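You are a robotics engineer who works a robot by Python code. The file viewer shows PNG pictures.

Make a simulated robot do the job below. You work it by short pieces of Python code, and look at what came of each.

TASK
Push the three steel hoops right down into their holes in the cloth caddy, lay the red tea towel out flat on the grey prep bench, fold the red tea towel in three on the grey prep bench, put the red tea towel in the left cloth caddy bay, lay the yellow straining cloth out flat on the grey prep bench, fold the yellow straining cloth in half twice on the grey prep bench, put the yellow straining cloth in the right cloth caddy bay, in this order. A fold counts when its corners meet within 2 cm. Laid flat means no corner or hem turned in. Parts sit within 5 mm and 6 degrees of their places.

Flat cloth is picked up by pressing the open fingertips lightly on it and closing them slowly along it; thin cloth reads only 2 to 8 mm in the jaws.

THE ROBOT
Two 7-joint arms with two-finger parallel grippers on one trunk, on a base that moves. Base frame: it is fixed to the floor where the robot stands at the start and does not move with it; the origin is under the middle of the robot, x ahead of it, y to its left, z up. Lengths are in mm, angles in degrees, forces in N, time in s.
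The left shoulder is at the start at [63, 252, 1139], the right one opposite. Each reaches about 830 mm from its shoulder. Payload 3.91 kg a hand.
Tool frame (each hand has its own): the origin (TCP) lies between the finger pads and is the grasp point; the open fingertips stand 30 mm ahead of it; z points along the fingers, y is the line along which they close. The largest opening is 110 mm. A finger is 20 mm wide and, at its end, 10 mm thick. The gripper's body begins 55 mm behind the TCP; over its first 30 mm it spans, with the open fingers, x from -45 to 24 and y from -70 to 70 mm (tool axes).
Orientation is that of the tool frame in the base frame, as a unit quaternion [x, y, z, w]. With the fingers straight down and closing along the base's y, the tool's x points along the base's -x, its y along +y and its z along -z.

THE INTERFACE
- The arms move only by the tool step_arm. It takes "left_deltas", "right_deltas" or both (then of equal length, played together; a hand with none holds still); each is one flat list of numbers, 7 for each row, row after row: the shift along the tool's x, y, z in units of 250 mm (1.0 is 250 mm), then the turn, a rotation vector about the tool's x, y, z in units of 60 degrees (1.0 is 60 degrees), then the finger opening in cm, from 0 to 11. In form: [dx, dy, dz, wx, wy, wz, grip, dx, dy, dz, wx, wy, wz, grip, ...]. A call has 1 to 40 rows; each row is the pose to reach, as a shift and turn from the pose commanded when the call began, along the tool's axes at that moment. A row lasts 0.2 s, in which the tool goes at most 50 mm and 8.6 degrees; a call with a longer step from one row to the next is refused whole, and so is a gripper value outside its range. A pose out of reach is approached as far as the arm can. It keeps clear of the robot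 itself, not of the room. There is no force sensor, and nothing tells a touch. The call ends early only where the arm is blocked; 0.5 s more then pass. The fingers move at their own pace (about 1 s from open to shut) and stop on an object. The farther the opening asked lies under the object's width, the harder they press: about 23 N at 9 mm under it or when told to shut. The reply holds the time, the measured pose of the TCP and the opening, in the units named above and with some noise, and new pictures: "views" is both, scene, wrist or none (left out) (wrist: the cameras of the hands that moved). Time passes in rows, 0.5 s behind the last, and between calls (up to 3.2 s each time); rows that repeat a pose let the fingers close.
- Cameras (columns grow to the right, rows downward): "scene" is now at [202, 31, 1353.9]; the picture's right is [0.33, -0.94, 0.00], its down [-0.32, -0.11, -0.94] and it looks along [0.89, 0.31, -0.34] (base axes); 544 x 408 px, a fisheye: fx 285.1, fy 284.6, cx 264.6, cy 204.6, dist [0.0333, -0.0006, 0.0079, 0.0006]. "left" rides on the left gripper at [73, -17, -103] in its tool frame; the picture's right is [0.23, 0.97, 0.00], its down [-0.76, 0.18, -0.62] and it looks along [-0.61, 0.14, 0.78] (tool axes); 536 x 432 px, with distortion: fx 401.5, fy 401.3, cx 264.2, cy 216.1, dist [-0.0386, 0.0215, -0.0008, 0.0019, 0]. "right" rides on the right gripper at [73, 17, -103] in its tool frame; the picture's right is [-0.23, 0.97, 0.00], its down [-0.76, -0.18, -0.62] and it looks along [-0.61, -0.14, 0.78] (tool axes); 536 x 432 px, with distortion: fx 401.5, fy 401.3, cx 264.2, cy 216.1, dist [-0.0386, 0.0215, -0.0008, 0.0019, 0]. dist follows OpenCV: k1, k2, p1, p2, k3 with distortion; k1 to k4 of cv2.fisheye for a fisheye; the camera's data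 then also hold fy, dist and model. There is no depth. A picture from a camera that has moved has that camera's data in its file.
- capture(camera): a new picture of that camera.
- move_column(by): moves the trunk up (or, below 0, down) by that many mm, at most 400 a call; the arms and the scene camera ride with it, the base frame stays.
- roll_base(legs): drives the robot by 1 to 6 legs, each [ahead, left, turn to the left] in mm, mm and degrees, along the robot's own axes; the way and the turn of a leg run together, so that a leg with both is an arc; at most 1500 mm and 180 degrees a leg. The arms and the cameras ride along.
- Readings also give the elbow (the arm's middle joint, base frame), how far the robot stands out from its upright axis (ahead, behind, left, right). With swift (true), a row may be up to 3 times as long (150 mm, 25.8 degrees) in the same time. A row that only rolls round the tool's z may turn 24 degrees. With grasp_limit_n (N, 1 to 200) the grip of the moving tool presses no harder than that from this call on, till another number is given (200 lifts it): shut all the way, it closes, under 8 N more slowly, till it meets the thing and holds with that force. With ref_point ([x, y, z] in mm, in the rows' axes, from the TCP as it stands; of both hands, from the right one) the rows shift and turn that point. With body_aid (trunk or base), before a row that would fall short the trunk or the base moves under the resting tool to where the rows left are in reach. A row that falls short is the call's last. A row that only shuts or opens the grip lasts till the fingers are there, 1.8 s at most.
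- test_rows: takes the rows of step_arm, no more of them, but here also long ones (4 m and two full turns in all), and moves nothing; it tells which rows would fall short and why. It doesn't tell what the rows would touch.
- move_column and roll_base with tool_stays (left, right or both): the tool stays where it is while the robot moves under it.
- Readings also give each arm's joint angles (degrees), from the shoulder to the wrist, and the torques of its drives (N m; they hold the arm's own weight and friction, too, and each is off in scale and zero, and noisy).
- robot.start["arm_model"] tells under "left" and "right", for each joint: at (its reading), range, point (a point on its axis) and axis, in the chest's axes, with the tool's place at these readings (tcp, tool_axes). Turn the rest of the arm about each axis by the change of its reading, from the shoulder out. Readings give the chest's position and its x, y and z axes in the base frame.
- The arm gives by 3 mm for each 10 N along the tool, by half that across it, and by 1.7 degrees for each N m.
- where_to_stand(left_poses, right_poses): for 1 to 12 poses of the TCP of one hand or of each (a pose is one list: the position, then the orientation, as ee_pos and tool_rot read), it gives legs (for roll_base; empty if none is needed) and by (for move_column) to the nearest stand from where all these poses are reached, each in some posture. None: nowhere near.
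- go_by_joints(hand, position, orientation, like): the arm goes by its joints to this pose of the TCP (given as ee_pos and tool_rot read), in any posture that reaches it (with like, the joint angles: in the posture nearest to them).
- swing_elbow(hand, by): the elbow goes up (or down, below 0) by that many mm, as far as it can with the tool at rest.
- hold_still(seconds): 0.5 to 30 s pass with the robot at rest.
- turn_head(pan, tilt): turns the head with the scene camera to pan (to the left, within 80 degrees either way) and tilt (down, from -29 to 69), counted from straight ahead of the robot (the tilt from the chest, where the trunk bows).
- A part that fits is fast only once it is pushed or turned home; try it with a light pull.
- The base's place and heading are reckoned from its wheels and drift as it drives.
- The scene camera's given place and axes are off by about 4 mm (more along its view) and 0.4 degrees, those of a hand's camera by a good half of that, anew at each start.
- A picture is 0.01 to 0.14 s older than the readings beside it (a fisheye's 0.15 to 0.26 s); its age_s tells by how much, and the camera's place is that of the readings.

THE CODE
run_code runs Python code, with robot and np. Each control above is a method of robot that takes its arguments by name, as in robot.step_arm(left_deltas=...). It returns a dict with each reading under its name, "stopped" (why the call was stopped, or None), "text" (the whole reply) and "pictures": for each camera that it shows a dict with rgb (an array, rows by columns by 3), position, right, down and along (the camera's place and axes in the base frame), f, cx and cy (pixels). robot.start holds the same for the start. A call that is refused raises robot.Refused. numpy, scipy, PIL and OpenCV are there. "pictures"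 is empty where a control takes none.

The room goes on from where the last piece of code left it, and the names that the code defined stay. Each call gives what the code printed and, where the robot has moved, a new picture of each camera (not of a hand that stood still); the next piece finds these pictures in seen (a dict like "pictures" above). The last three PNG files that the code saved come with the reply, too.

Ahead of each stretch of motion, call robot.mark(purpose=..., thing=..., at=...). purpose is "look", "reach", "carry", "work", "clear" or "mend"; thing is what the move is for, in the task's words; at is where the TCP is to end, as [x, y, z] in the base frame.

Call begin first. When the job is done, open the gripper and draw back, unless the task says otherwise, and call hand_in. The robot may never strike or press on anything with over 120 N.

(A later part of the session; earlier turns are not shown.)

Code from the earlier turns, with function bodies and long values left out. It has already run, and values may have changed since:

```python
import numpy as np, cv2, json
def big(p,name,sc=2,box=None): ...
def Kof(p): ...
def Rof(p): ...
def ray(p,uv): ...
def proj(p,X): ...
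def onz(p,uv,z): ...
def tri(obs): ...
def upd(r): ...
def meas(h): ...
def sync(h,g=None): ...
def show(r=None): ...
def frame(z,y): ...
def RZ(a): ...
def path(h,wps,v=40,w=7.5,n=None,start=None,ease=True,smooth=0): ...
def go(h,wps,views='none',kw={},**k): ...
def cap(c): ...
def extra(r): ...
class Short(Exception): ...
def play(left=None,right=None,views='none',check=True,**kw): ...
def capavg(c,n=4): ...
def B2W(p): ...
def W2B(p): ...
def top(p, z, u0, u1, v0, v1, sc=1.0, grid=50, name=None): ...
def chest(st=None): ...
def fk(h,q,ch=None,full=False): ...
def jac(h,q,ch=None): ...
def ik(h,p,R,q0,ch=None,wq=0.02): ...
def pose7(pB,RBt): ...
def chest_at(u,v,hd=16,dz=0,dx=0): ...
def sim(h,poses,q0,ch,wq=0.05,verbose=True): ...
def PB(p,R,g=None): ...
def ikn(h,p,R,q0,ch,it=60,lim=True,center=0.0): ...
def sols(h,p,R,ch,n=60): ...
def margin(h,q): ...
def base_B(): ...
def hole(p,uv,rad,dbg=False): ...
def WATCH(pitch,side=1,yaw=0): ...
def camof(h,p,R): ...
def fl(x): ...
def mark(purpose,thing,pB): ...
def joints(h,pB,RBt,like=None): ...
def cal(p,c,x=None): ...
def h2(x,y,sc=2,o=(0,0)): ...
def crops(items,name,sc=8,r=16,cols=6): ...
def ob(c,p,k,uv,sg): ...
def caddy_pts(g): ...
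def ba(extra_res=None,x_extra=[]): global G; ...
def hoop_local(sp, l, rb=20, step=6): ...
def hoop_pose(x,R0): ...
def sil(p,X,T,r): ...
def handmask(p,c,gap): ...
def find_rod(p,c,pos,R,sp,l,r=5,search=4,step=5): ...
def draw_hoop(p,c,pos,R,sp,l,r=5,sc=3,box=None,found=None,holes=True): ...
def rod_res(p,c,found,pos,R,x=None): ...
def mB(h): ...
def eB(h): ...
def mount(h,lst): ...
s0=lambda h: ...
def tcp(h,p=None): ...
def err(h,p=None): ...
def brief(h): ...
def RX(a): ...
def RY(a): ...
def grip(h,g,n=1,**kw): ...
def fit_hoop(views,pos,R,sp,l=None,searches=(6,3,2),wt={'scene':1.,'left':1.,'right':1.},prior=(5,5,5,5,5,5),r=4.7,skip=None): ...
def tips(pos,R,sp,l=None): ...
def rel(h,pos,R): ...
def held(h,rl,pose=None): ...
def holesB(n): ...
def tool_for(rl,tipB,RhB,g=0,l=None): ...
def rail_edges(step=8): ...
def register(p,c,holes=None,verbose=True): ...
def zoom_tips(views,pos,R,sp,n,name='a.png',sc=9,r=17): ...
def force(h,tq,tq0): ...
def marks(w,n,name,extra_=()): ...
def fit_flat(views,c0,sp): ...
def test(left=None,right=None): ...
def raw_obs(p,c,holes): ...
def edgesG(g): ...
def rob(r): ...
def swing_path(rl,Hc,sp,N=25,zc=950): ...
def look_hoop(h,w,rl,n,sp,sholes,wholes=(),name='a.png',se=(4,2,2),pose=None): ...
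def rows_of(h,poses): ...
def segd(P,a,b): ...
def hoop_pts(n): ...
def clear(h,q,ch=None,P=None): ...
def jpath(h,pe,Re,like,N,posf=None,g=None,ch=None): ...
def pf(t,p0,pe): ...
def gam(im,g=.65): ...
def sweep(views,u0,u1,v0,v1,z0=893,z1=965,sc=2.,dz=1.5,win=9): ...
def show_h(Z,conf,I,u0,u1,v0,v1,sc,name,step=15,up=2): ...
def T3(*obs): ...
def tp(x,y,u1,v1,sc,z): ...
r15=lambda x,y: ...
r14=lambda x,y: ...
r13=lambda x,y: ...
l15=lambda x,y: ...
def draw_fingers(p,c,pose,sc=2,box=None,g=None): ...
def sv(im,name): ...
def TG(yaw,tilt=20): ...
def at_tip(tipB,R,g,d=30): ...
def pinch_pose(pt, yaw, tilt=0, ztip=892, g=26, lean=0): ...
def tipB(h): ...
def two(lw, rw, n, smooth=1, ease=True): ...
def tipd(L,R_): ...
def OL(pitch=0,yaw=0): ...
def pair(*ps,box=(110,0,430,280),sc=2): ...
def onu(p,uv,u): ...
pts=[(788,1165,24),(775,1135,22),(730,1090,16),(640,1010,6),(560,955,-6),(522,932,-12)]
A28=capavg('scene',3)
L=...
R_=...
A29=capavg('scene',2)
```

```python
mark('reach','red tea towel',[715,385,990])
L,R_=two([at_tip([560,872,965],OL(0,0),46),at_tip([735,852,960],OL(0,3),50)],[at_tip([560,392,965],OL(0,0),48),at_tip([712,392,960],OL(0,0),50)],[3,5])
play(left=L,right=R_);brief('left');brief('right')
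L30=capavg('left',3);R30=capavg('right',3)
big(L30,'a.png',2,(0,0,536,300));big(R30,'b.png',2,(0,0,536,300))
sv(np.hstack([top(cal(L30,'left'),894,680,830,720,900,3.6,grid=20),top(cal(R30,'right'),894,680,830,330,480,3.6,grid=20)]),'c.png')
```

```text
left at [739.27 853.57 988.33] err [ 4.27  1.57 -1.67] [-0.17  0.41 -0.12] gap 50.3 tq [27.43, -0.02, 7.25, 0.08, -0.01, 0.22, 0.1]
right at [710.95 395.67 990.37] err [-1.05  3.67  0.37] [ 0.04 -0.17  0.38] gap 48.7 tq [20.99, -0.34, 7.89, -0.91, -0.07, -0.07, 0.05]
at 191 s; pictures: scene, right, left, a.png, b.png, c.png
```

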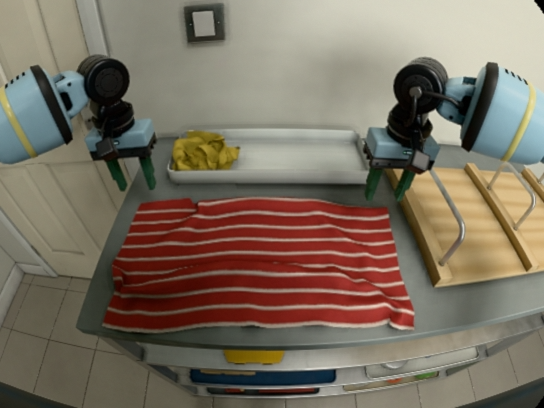

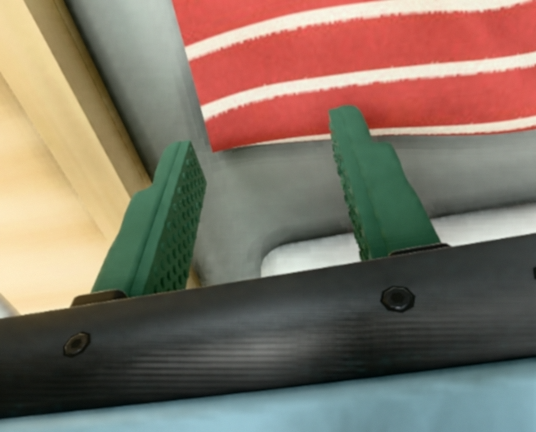

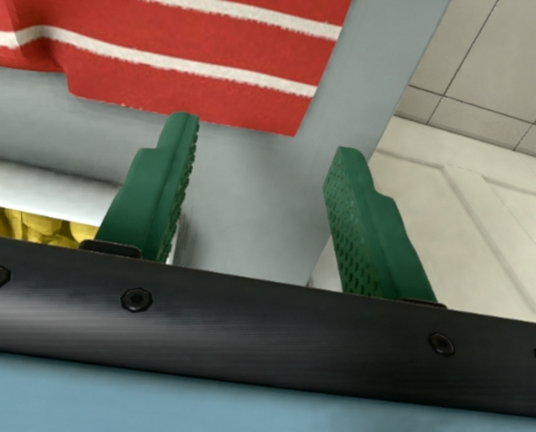

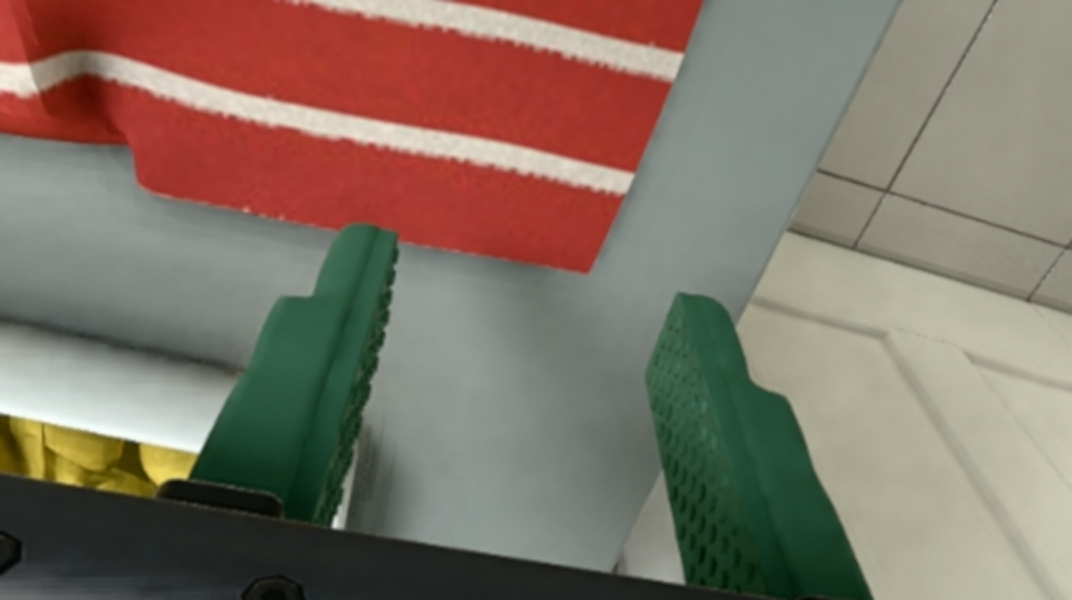

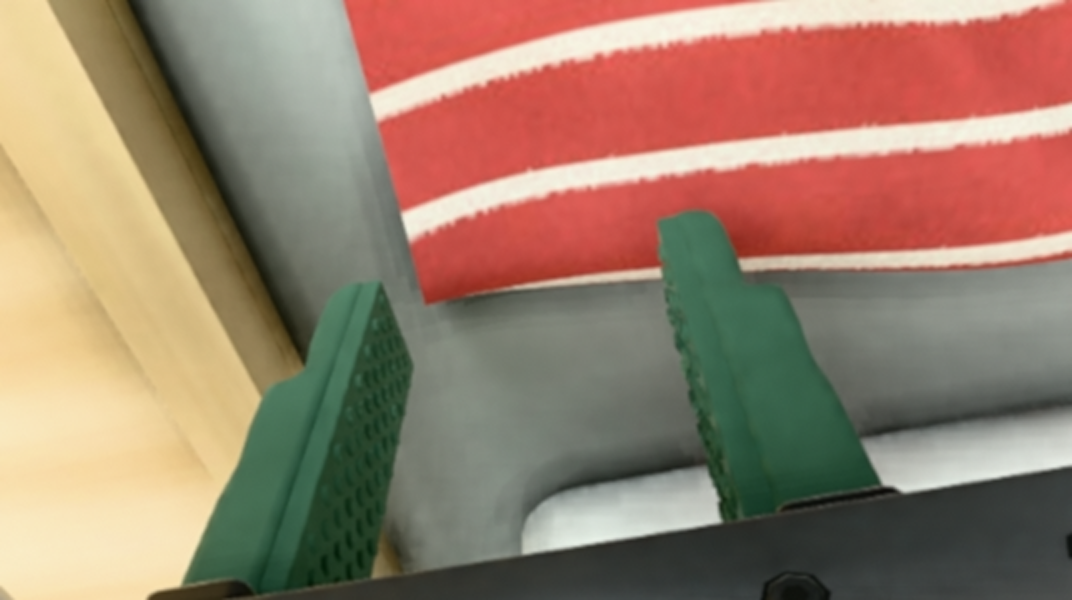

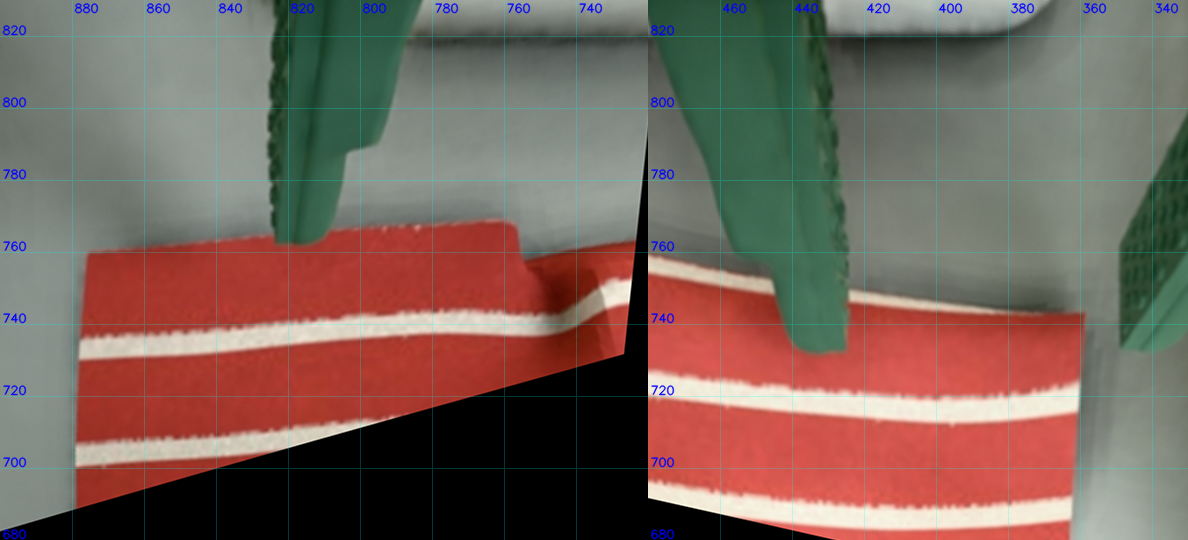

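```python
mark('work','red tea towel',[625,392,923])
pr=[pinch_pose([u,390],0,0,z,30) for u,z in((703,940),(695,918),(690,902),(688,893),(684,892),(672,892),(658,892),(644,892),(630,892),(618,892),(614,900),(625,925),(660,950),(700,958))]
pr=[(p,R,g if i<11 else 44) for i,(p,R,g) in enumerate(pr)]
play(right=pr);brief('right')
R31=capavg('right',3);A31=capavg('scene',2)
top(cal(A31,'scene'),894,430,900,300,950,1.7,name='a.png');big(R31,'b.png',2,(0,0,536,300))
```

```text
right at [698.6  388.37 987.02] err [-1.4  -1.63 -0.98] [-0.04 -0.11  0.34] gap 43.8 tq [19.21, -0.22, 7.78, -0.76, -0.09, -0.07, 0.09]
at 194 s; pictures: scene, right, a.png, b.png
```

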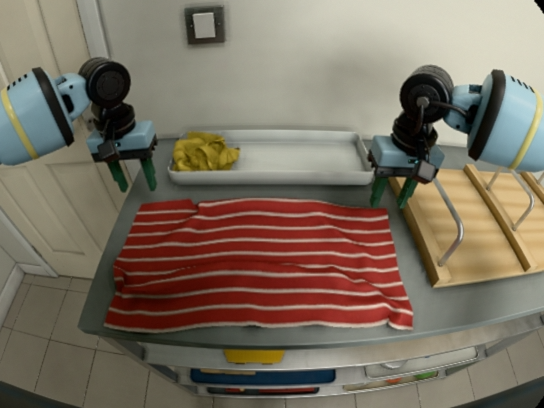

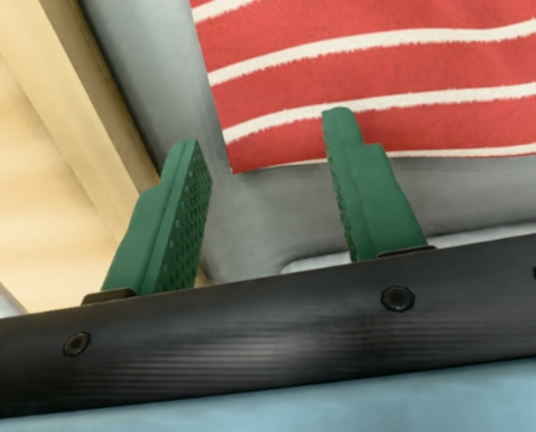

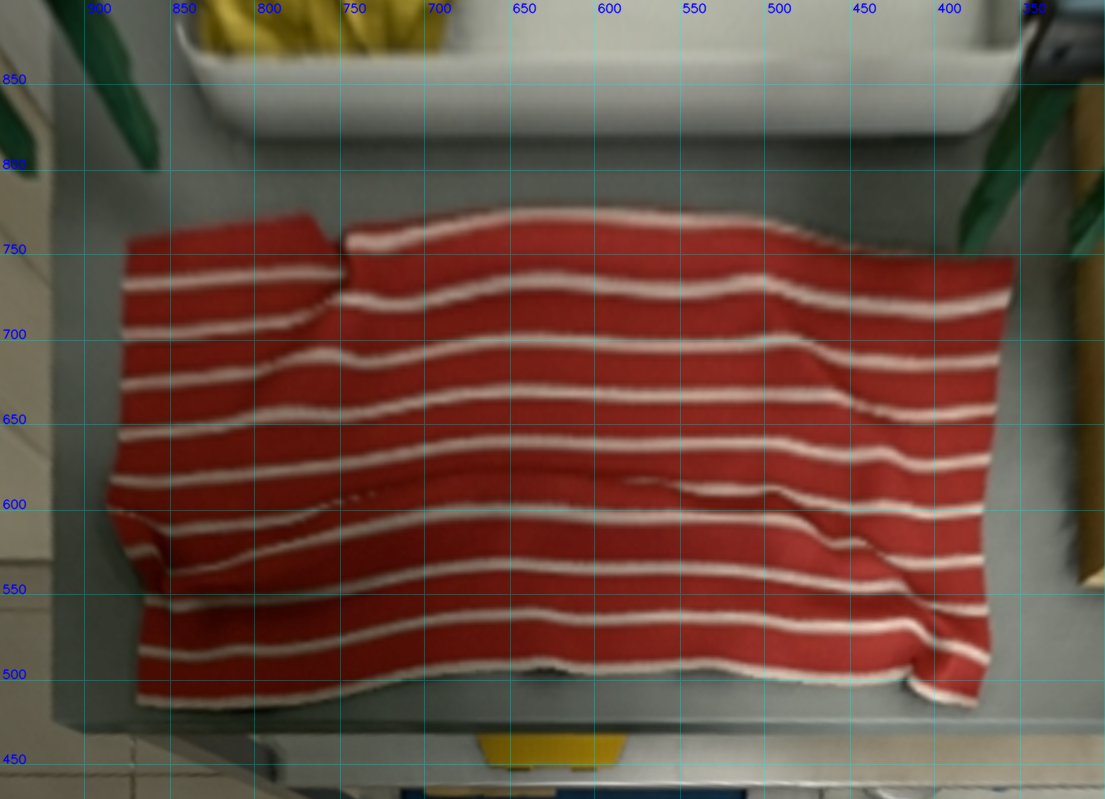

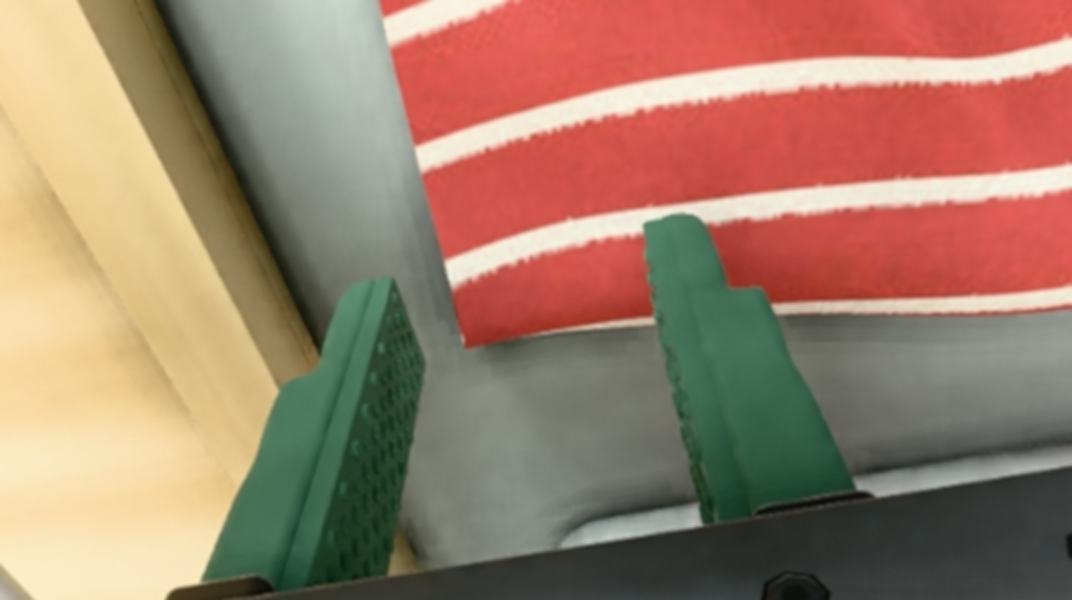

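```python
def pinch_rows(pt,yaw,g0=42,tilt=0,zp=890.8,z0=930,lean=0):
    zs=[z for z in(930,912,900,894) if z<=z0]
    a=[pinch_pose(pt,yaw,tilt,z,g0,lean) for z in zs]+[pinch_pose(pt,yaw,tilt,zp,g0,lean)]*2
    return a,[pinch_pose(pt,yaw,tilt,zp,g,lean) for g in list(np.arange(g0-5,2,-5))+[0,0]]
mark('reach','red tea towel',[694,389,921])
a_,b_=pinch_rows([694,389],0)
play(right=a_+b_);brief('right')
mark('work','red tea towel',[665,389,935])
play(right=[pinch_pose([u,389],0,0,z,0) for u,z in((694,902),(694,922),(692,945),(690,958))]);brief('right')
R32=capavg('right',2);A32=capavg('scene',2);big(A32,'a.png',5,(290,130,470,300));big(R32,'b.png',2,(0,0,536,300))
```

```text
right at [693.18 389.1  922.24] err [-0.82  0.1   1.44] [ 0.02 -0.06  0.29] gap 1.7 tq [18.32, -0.1, 7.11, -0.49, 0.09, 0.02, 0.02]
right at [688.49 389.86 988.93] err [-1.51  0.86  0.93] [ 0.08 -0.07  0.3 ] gap 1.7 tq [19.54, -0.65, 8.43, -1.27, 0.08, 0.13, 0.06]
at 200 s; pictures: scene, right, a.png, b.png
```

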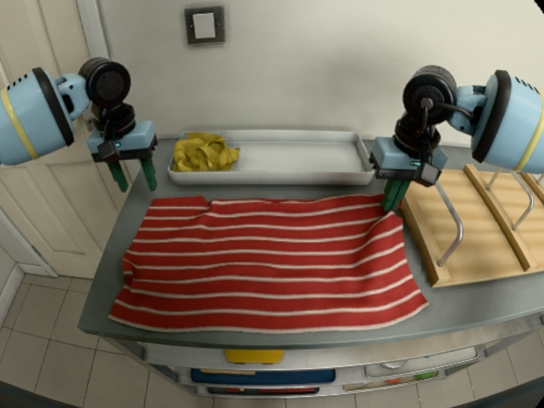

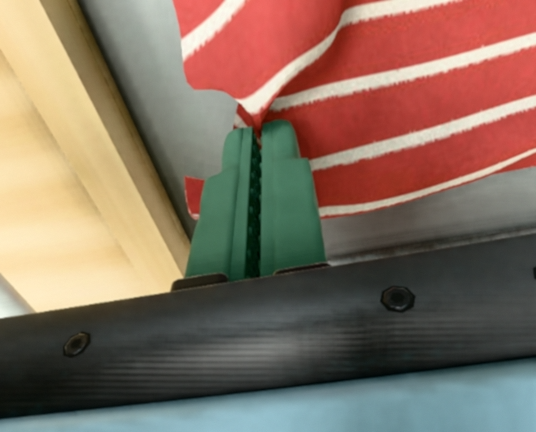

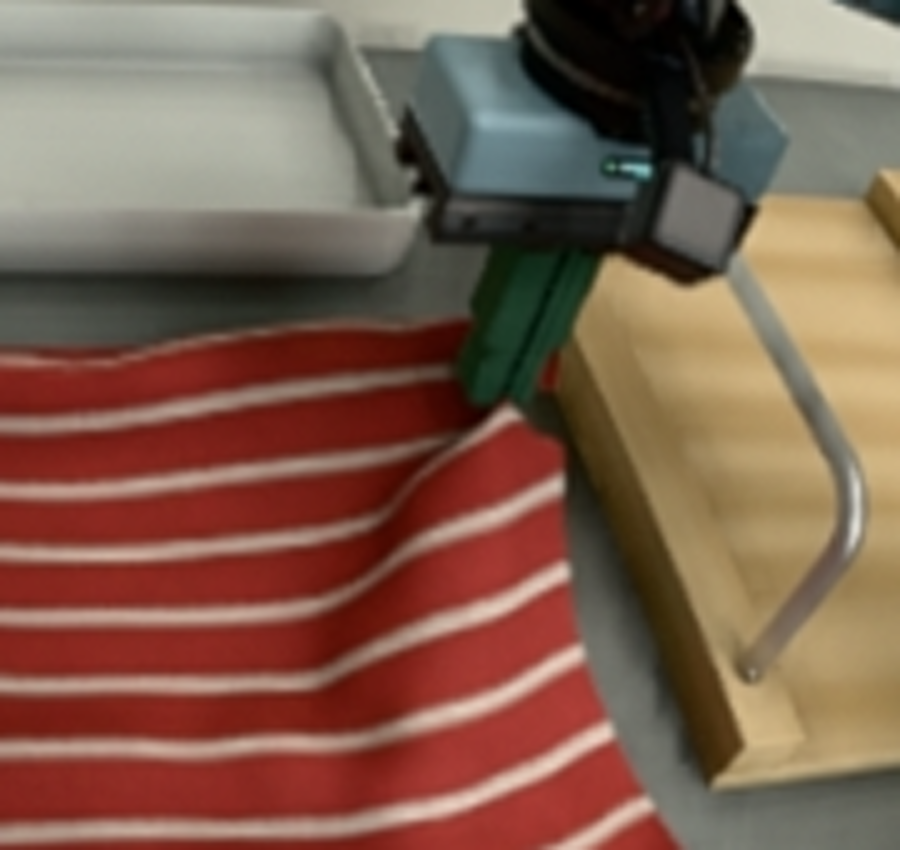

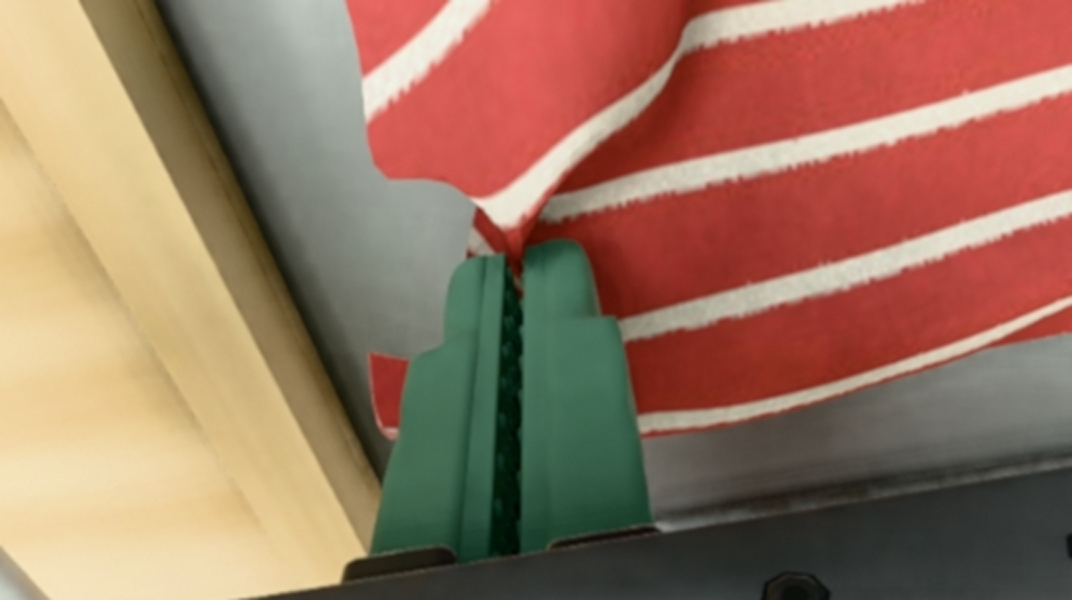

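```python
play(right=[pinch_pose([u,v],0,0,z,0) for u,v,z in((694,391,975),(698,394,990),(692,396,992),(678,396,980),(662,394,962),(650,392,945))]);brief('right')
R32=capavg('right',2);A32=capavg('scene',2);top(cal(A32,'scene'),894,430,900,300,950,1.7,name='a.png');big(R32,'b.png',2,(0,0,536,300))
```

```text
right at [649.79 394.36 977.72] err [-0.21  2.36  2.72] [0.02 0.03 0.24] gap 1.9 tq [18.0, -1.24, 8.04, -1.19, 0.12, 0.11, 0.0]
at 201 s; pictures: scene, right, a.png, b.png
```

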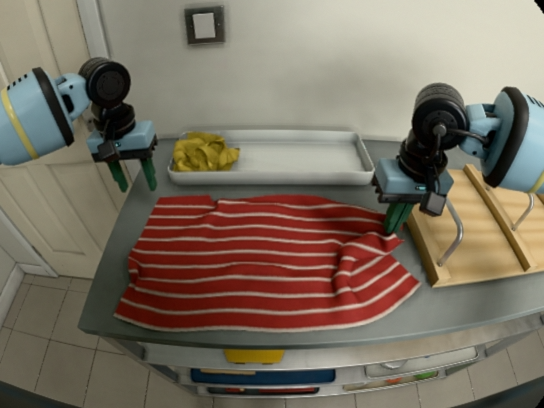

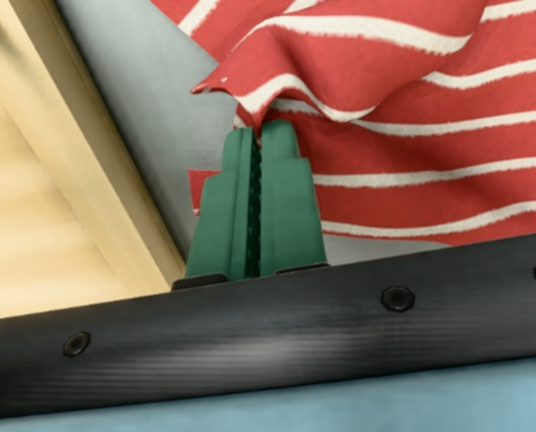

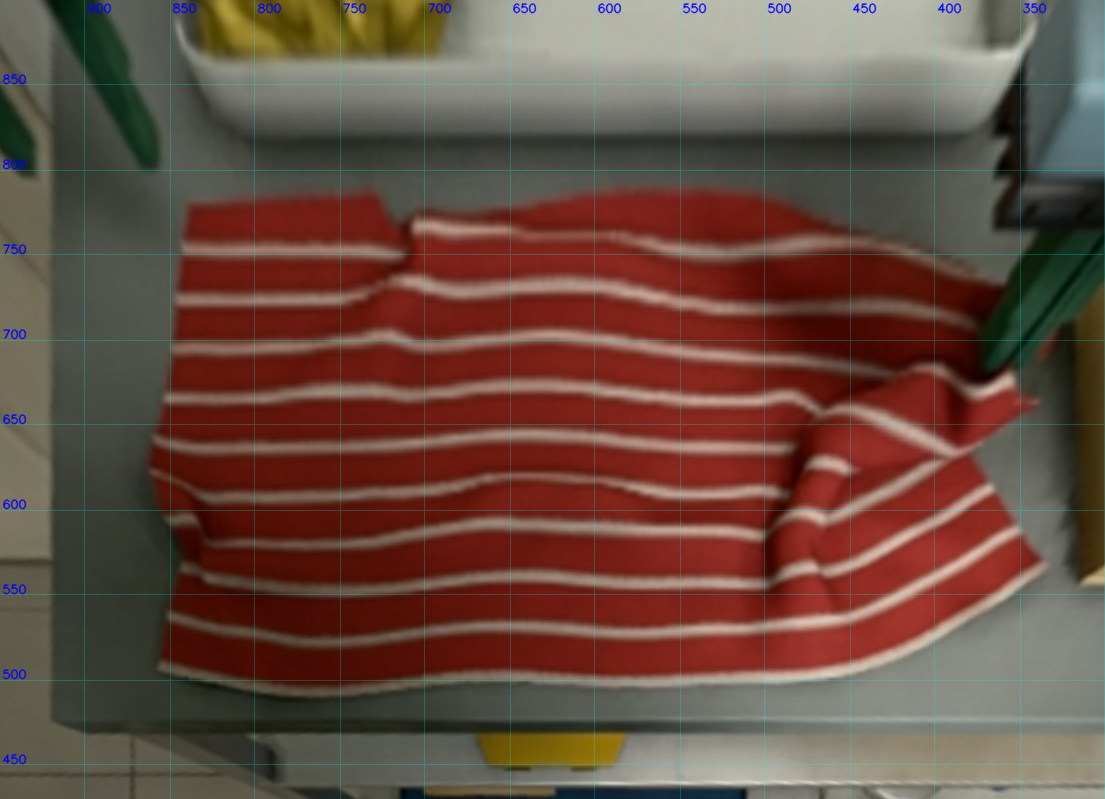

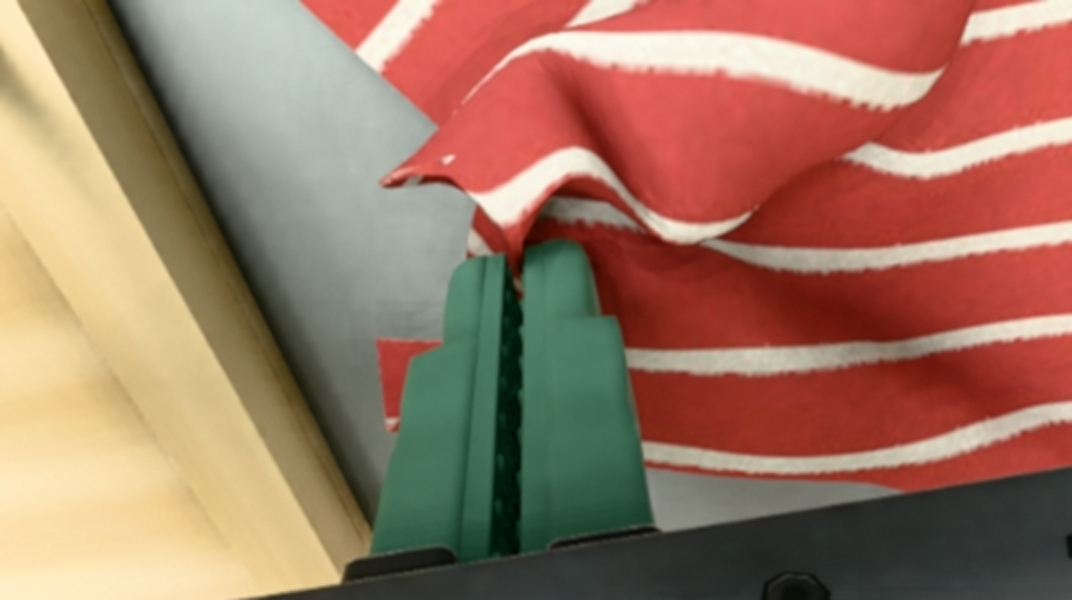

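```python
r_=cal(R32,'right');a=cal(A32,'scene')
for z in(894,905,915,925): print(z,W2B(onz(r_,h2(378,340),z)),proj(a,onz(r_,h2(378,340),z)),W2B(onz(r_,h2(390,430),z)),proj(a,onz(r_,h2(390,430),z)))
A32=capavg('scene',6);big(A32,'a.png',12,(365,190,435,260))
```

```text
894 [682.42 344.92 894.  ] [398.35 232.38] [712.67 337.85 894.  ] [397.11 220.82]
905 [676.27 348.84 905.  ] [399.4  231.36] [704.72 342.19 905.  ] [398.16 220.26]
915 [670.68 352.4  915.  ] [400.39 230.4 ] [697.5  346.13 915.  ] [399.16 219.73]
925 [665.09 355.96 925.  ] [401.43 229.39] [690.27 350.08 925.  ] [400.21 219.17]
at 201 s; pictures: a.png
```

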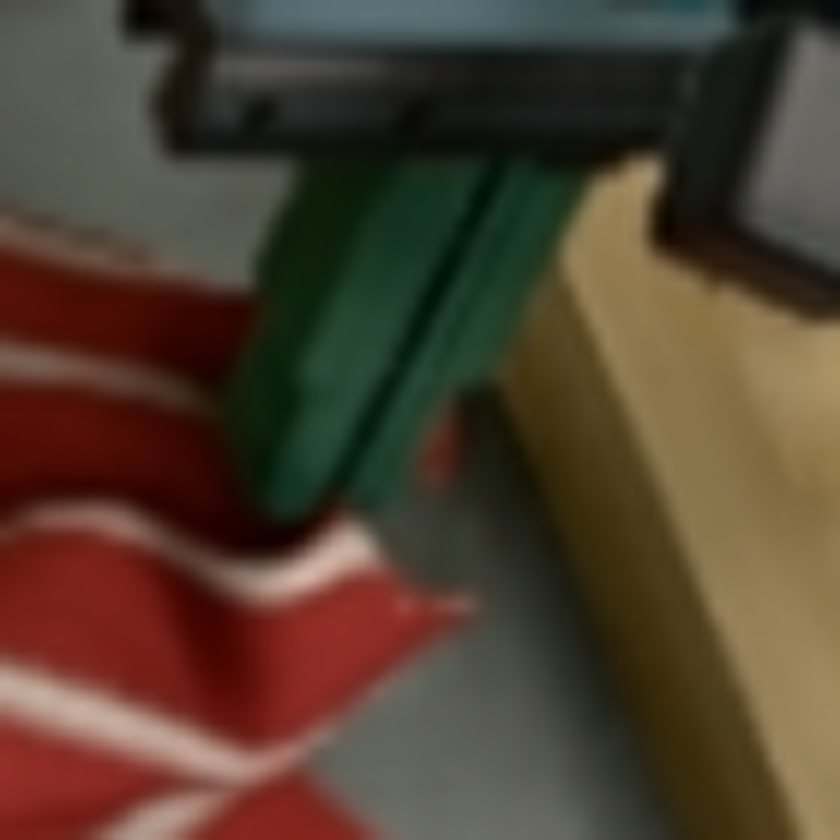

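```python
seq=[(654,392,938,8),(658,392,928,16),(657,392,917,23),(648,392,909,25),(636,392,903,22),(626,392,899,15)]
pr=[at_tip([u,v,z],OL(p,0),0) for u,v,z,p in seq]
pr+=[at_tip([u,v,z],OL(p,0),g) for u,v,z,p,g in((625,390,898,12,12),(625,387,899,10,26),(625,385,902,7,40),(628,386,920,3,46),(640,390,950,0,48),(665,392,965,0,48))]
play(right=pr);brief('right')
R33=capavg('right',2);A33=capavg('scene',2);top(cal(A33,'scene'),894,430,900,300,950,1.7,name='a.png');big(R33,'b.png',2,(0,0,536,300))
```

```text
right at [664.07 388.99 997.59] err [-0.93 -3.01  2.59] [0.21 0.09 0.14] gap 50.4 tq [19.17, -1.61, 8.13, -1.61, -0.04, -0.05, 0.04]
at 204 s; pictures: scene, right, a.png, b.png
```

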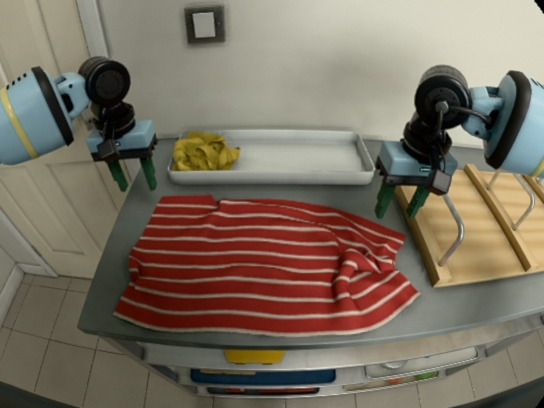

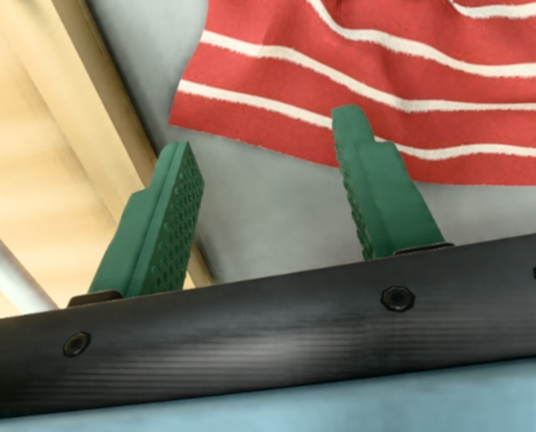

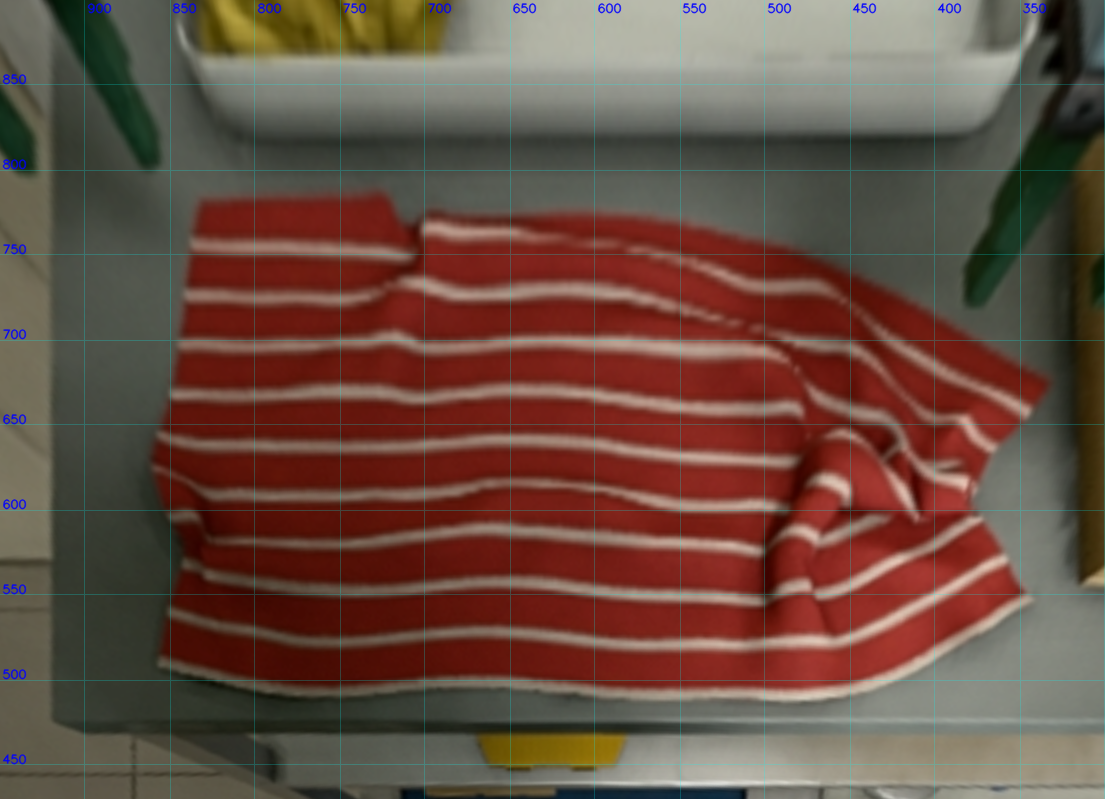

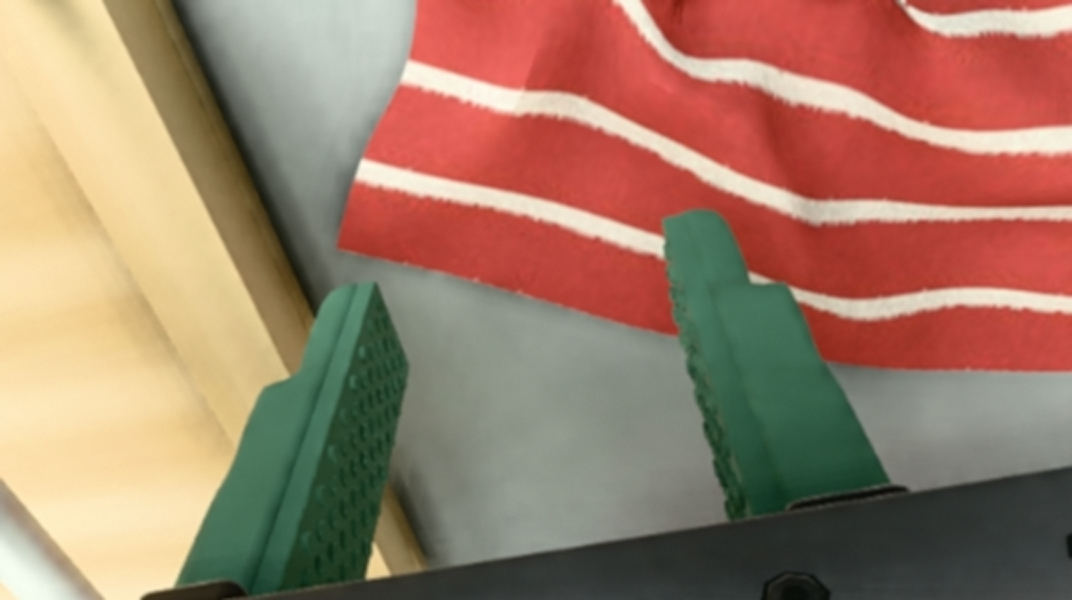

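```python
mark('reach','red tea towel',[770,805,921])
pl=path('left',[pinch_pose([770,805],0,0,945,42)],v=25)
play(left=pl);L34=capavg('left',2)
sv(draw_fingers(L34,'left',pinch_pose([770,805],0,0,894,42),2,(0,0,536,300)),'b.png');top(cal(L34,'left'),894,720,830,680,880,5,grid=20,name='c.png');brief('left')
```

```text
left at [771.15 804.39 975.88] err [ 1.15 -0.61  0.88] [-0.14  0.06  0.31] gap 42.2 tq [29.23, -0.86, 6.8, 0.1, 0.09, -0.04, 0.13]
at 206 s; pictures: scene, left, b.png, c.png
```

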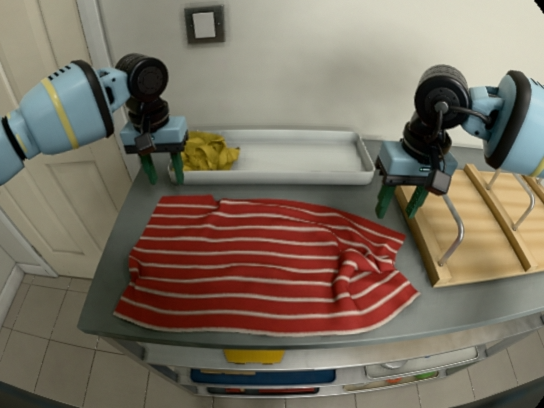

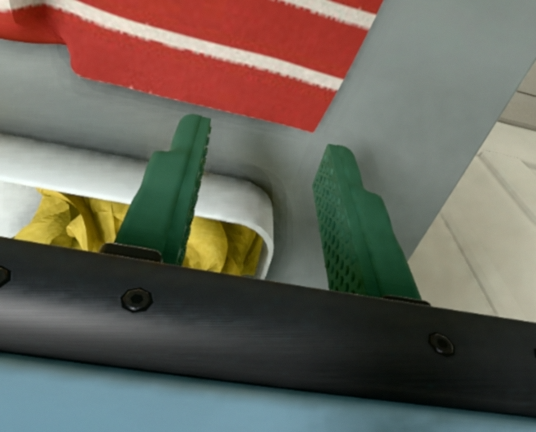

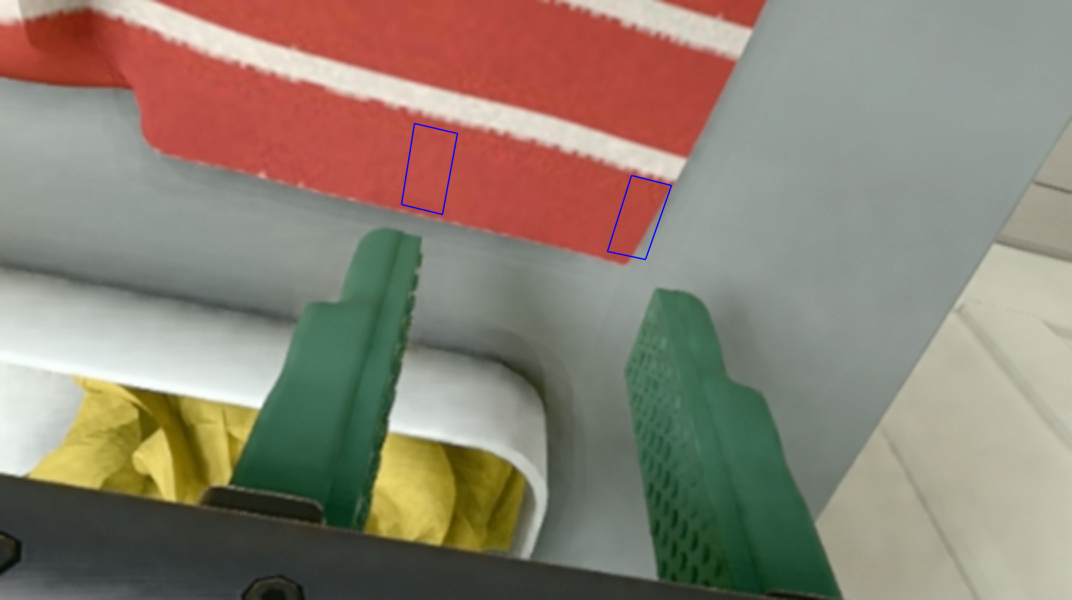

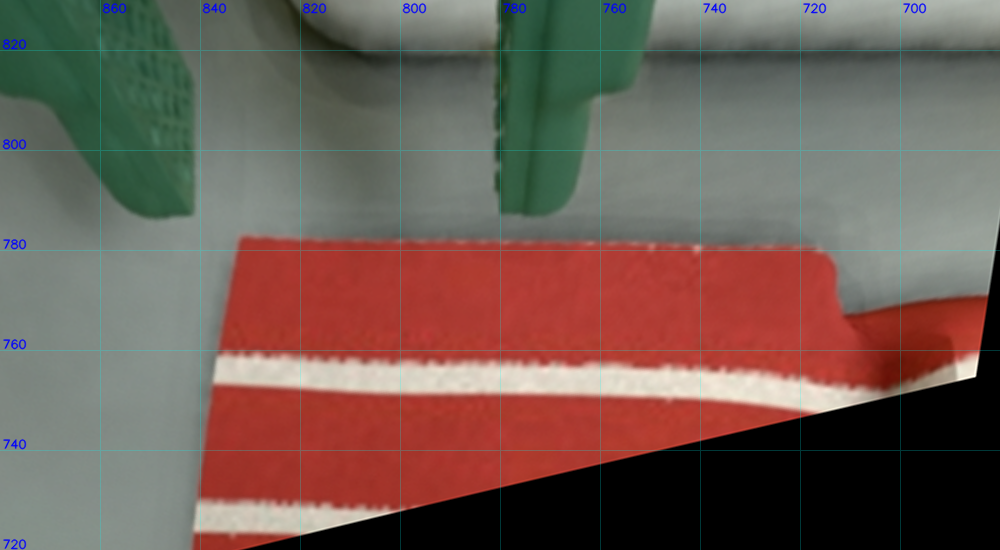

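```python
a_,b_=pinch_rows([771,805.5],0)
play(left=a_+b_);brief('left')
mark('work','red tea towel',[780,842,945])
play(left=[pinch_pose([u,v],0,0,z,0) for u,v,z in((771,808,898),(773,818,908),(776,830,914),(779,840,916),(780,843,916))]);brief('left')
R35=capavg('right',2);A35=capavg('scene',2);top(cal(A35,'scene'),894,430,900,300,950,1.7,name='a.png')
top(cal(R35,'right'),894,630,790,290,500,4.5,grid=20,name='b.png');big(capavg('left',2),'c.png',2,(0,0,536,300))
print('hoop',W2B(onz(cal(R35,'right'),[(5,245),(40,285)],1010)))
```

```text
left at [771.   806.94 921.58] err [0.   1.44 0.78] [-0.27  0.27  0.25] gap 3.0 tq [27.6, -0.31, 5.66, -0.11, 0.13, 0.03, 0.03]
left at [782.92 843.64 947.07] err [2.92 0.64 1.07] [-0.15  0.38  0.25] gap 3.2 tq [29.41, -0.41, 6.43, 0.46, -0.08, 0.15, 0.06]
hoop [[ 656.19  310.13 1010.  ]
 [ 674.93  310.42 1010.  ]]
at 226 s; pictures: scene, left, a.png, b.png, c.png
```

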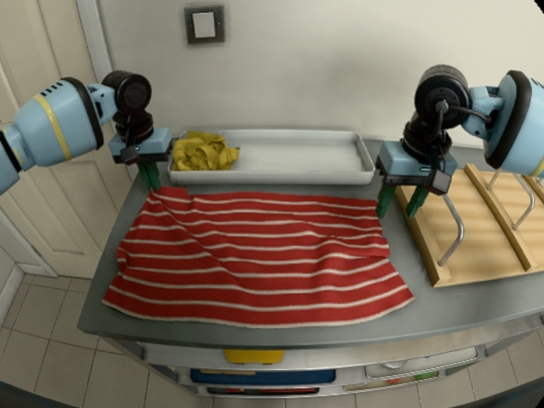

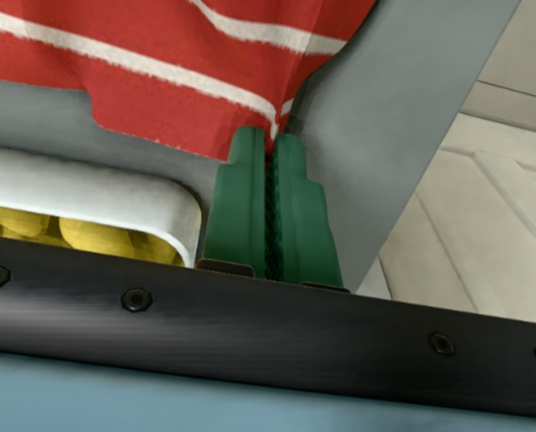

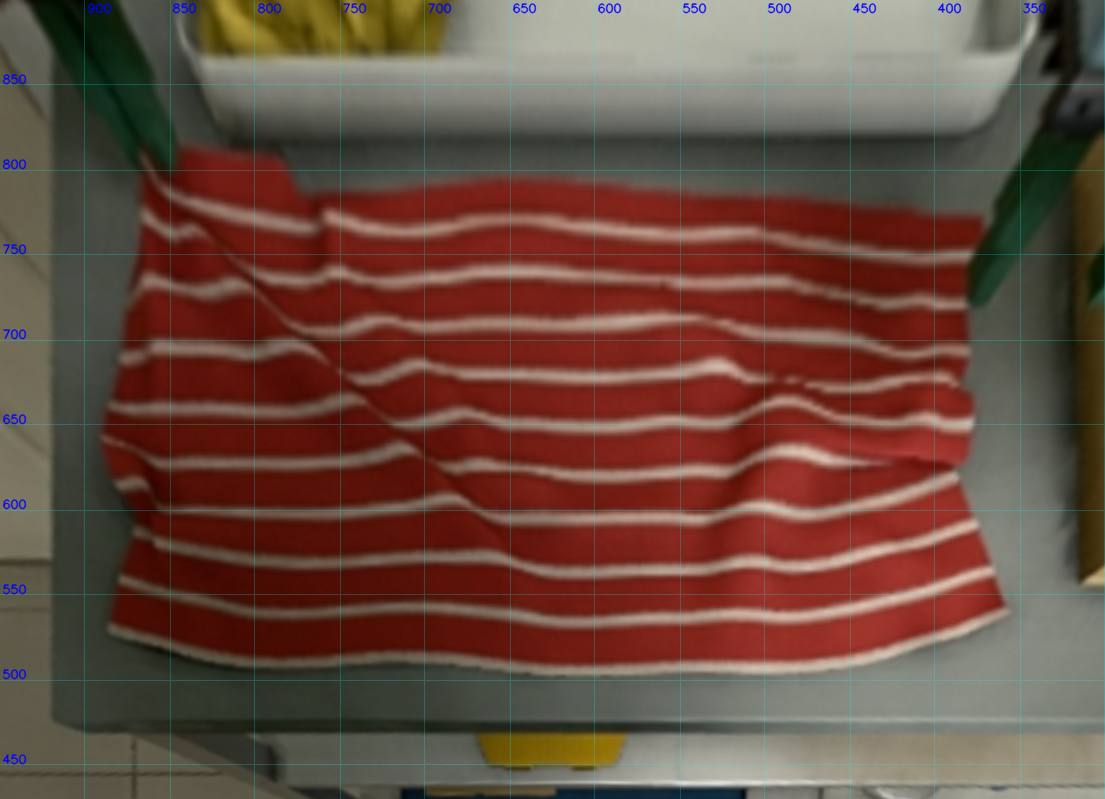

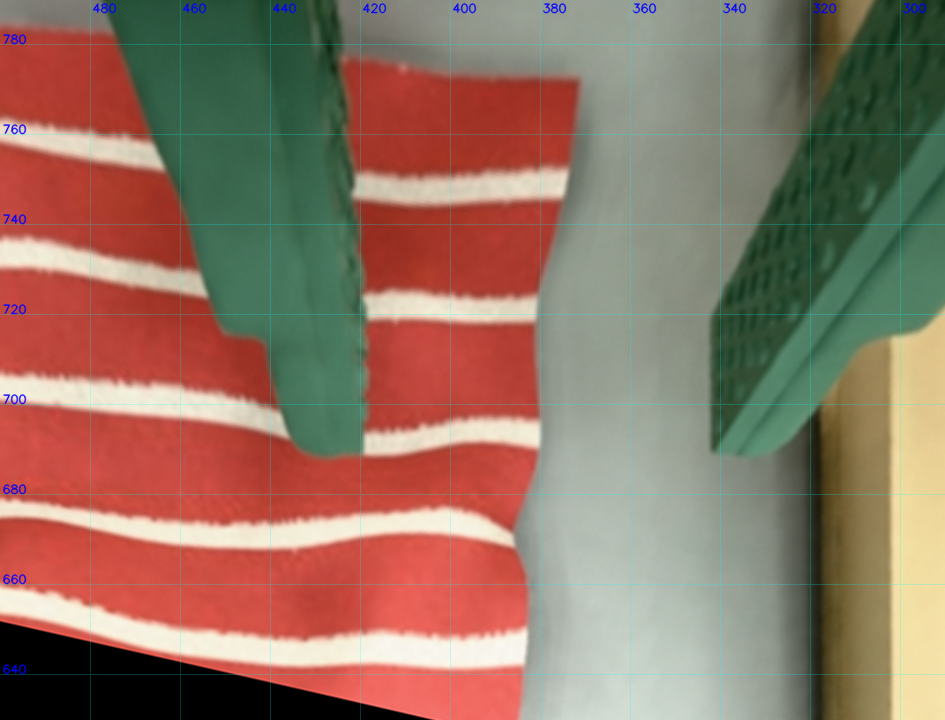

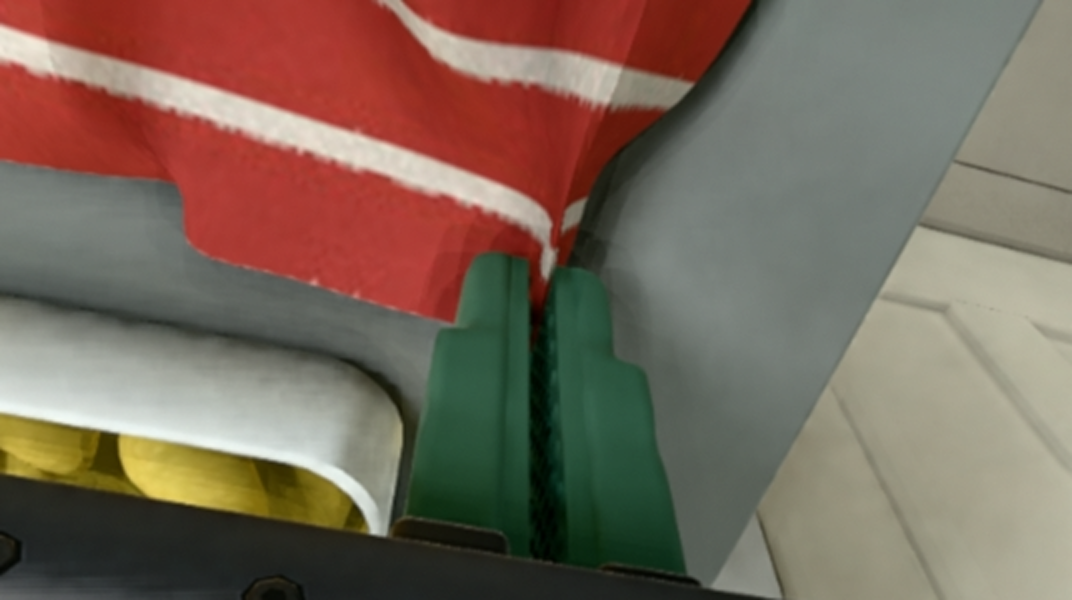

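```python
import datetime;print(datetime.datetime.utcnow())
mark('reach','red tea towel',[763,400,921])
a_,b_=pinch_rows([763,399.5],-3)
pr=path('right',[pinch_pose([755,399,],-3,0,945,42)],v=30)+a_
play(right=pr);Ra=capavg('right',2)
play(right=b_);brief('right');Rb=capavg('right',2);pair(Ra,Rb)
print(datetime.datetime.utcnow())
```

```text
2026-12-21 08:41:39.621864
right at [762.48 399.04 923.11] err [-0.52 -0.46  2.31] [ 0.1  -0.14  0.2 ] gap 8.6 tq [21.31, 1.13, 5.78, -1.05, -0.36, 0.37, 0.09]
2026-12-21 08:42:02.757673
at 233 s; pictures: scene, right, a.png
```

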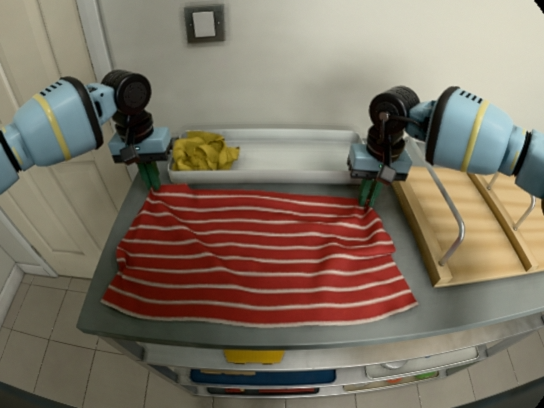

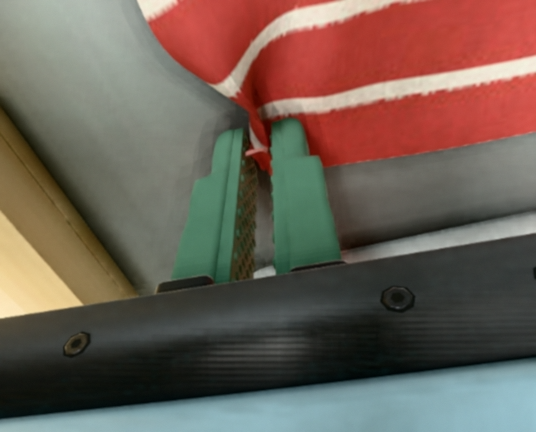

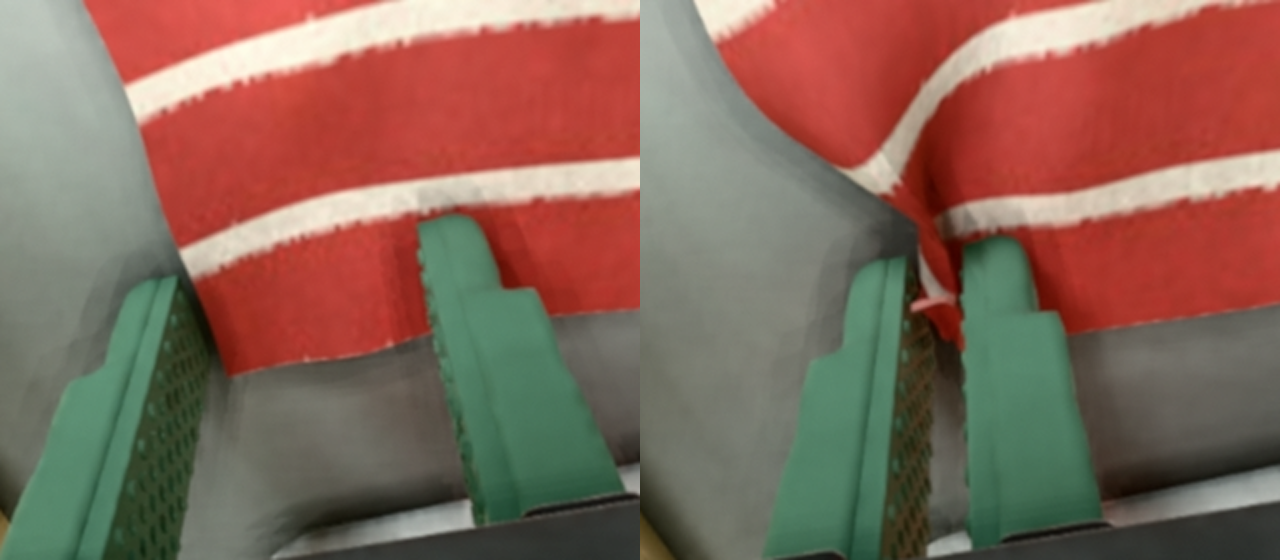

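```python
mark('work','red tea towel',[775,400,960])
L,R_=two([pinch_pose([778,842],0,0,932,0)],[pinch_pose([772,401],-2,0,932,0)],[3])
play(left=L,right=R_);brief('left');brief('right')
A36=capavg('scene',2);top(cal(A36,'scene'),894,430,900,300,950,1.7,name='b.png');pair(capavg('left',2),capavg('right',2),box=(40,0,440,280),sc=1.7)
```

```text
left at [780.61 843.03 961.64] err [ 2.61  1.03 -0.36] [-0.19  0.32  0.37] gap 3.1 tq [29.34, 0.26, 6.07, -0.13, -0.22, -0.17, 0.09]
right at [770.62 402.32 963.68] err [-1.38  1.32  1.68] [ 0.22 -0.07  0.28] gap 8.0 tq [23.16, 0.16, 7.46, -1.48, -0.09, 0.26, 0.07]
at 234 s; pictures: scene, right, left, b.png, a.png
```

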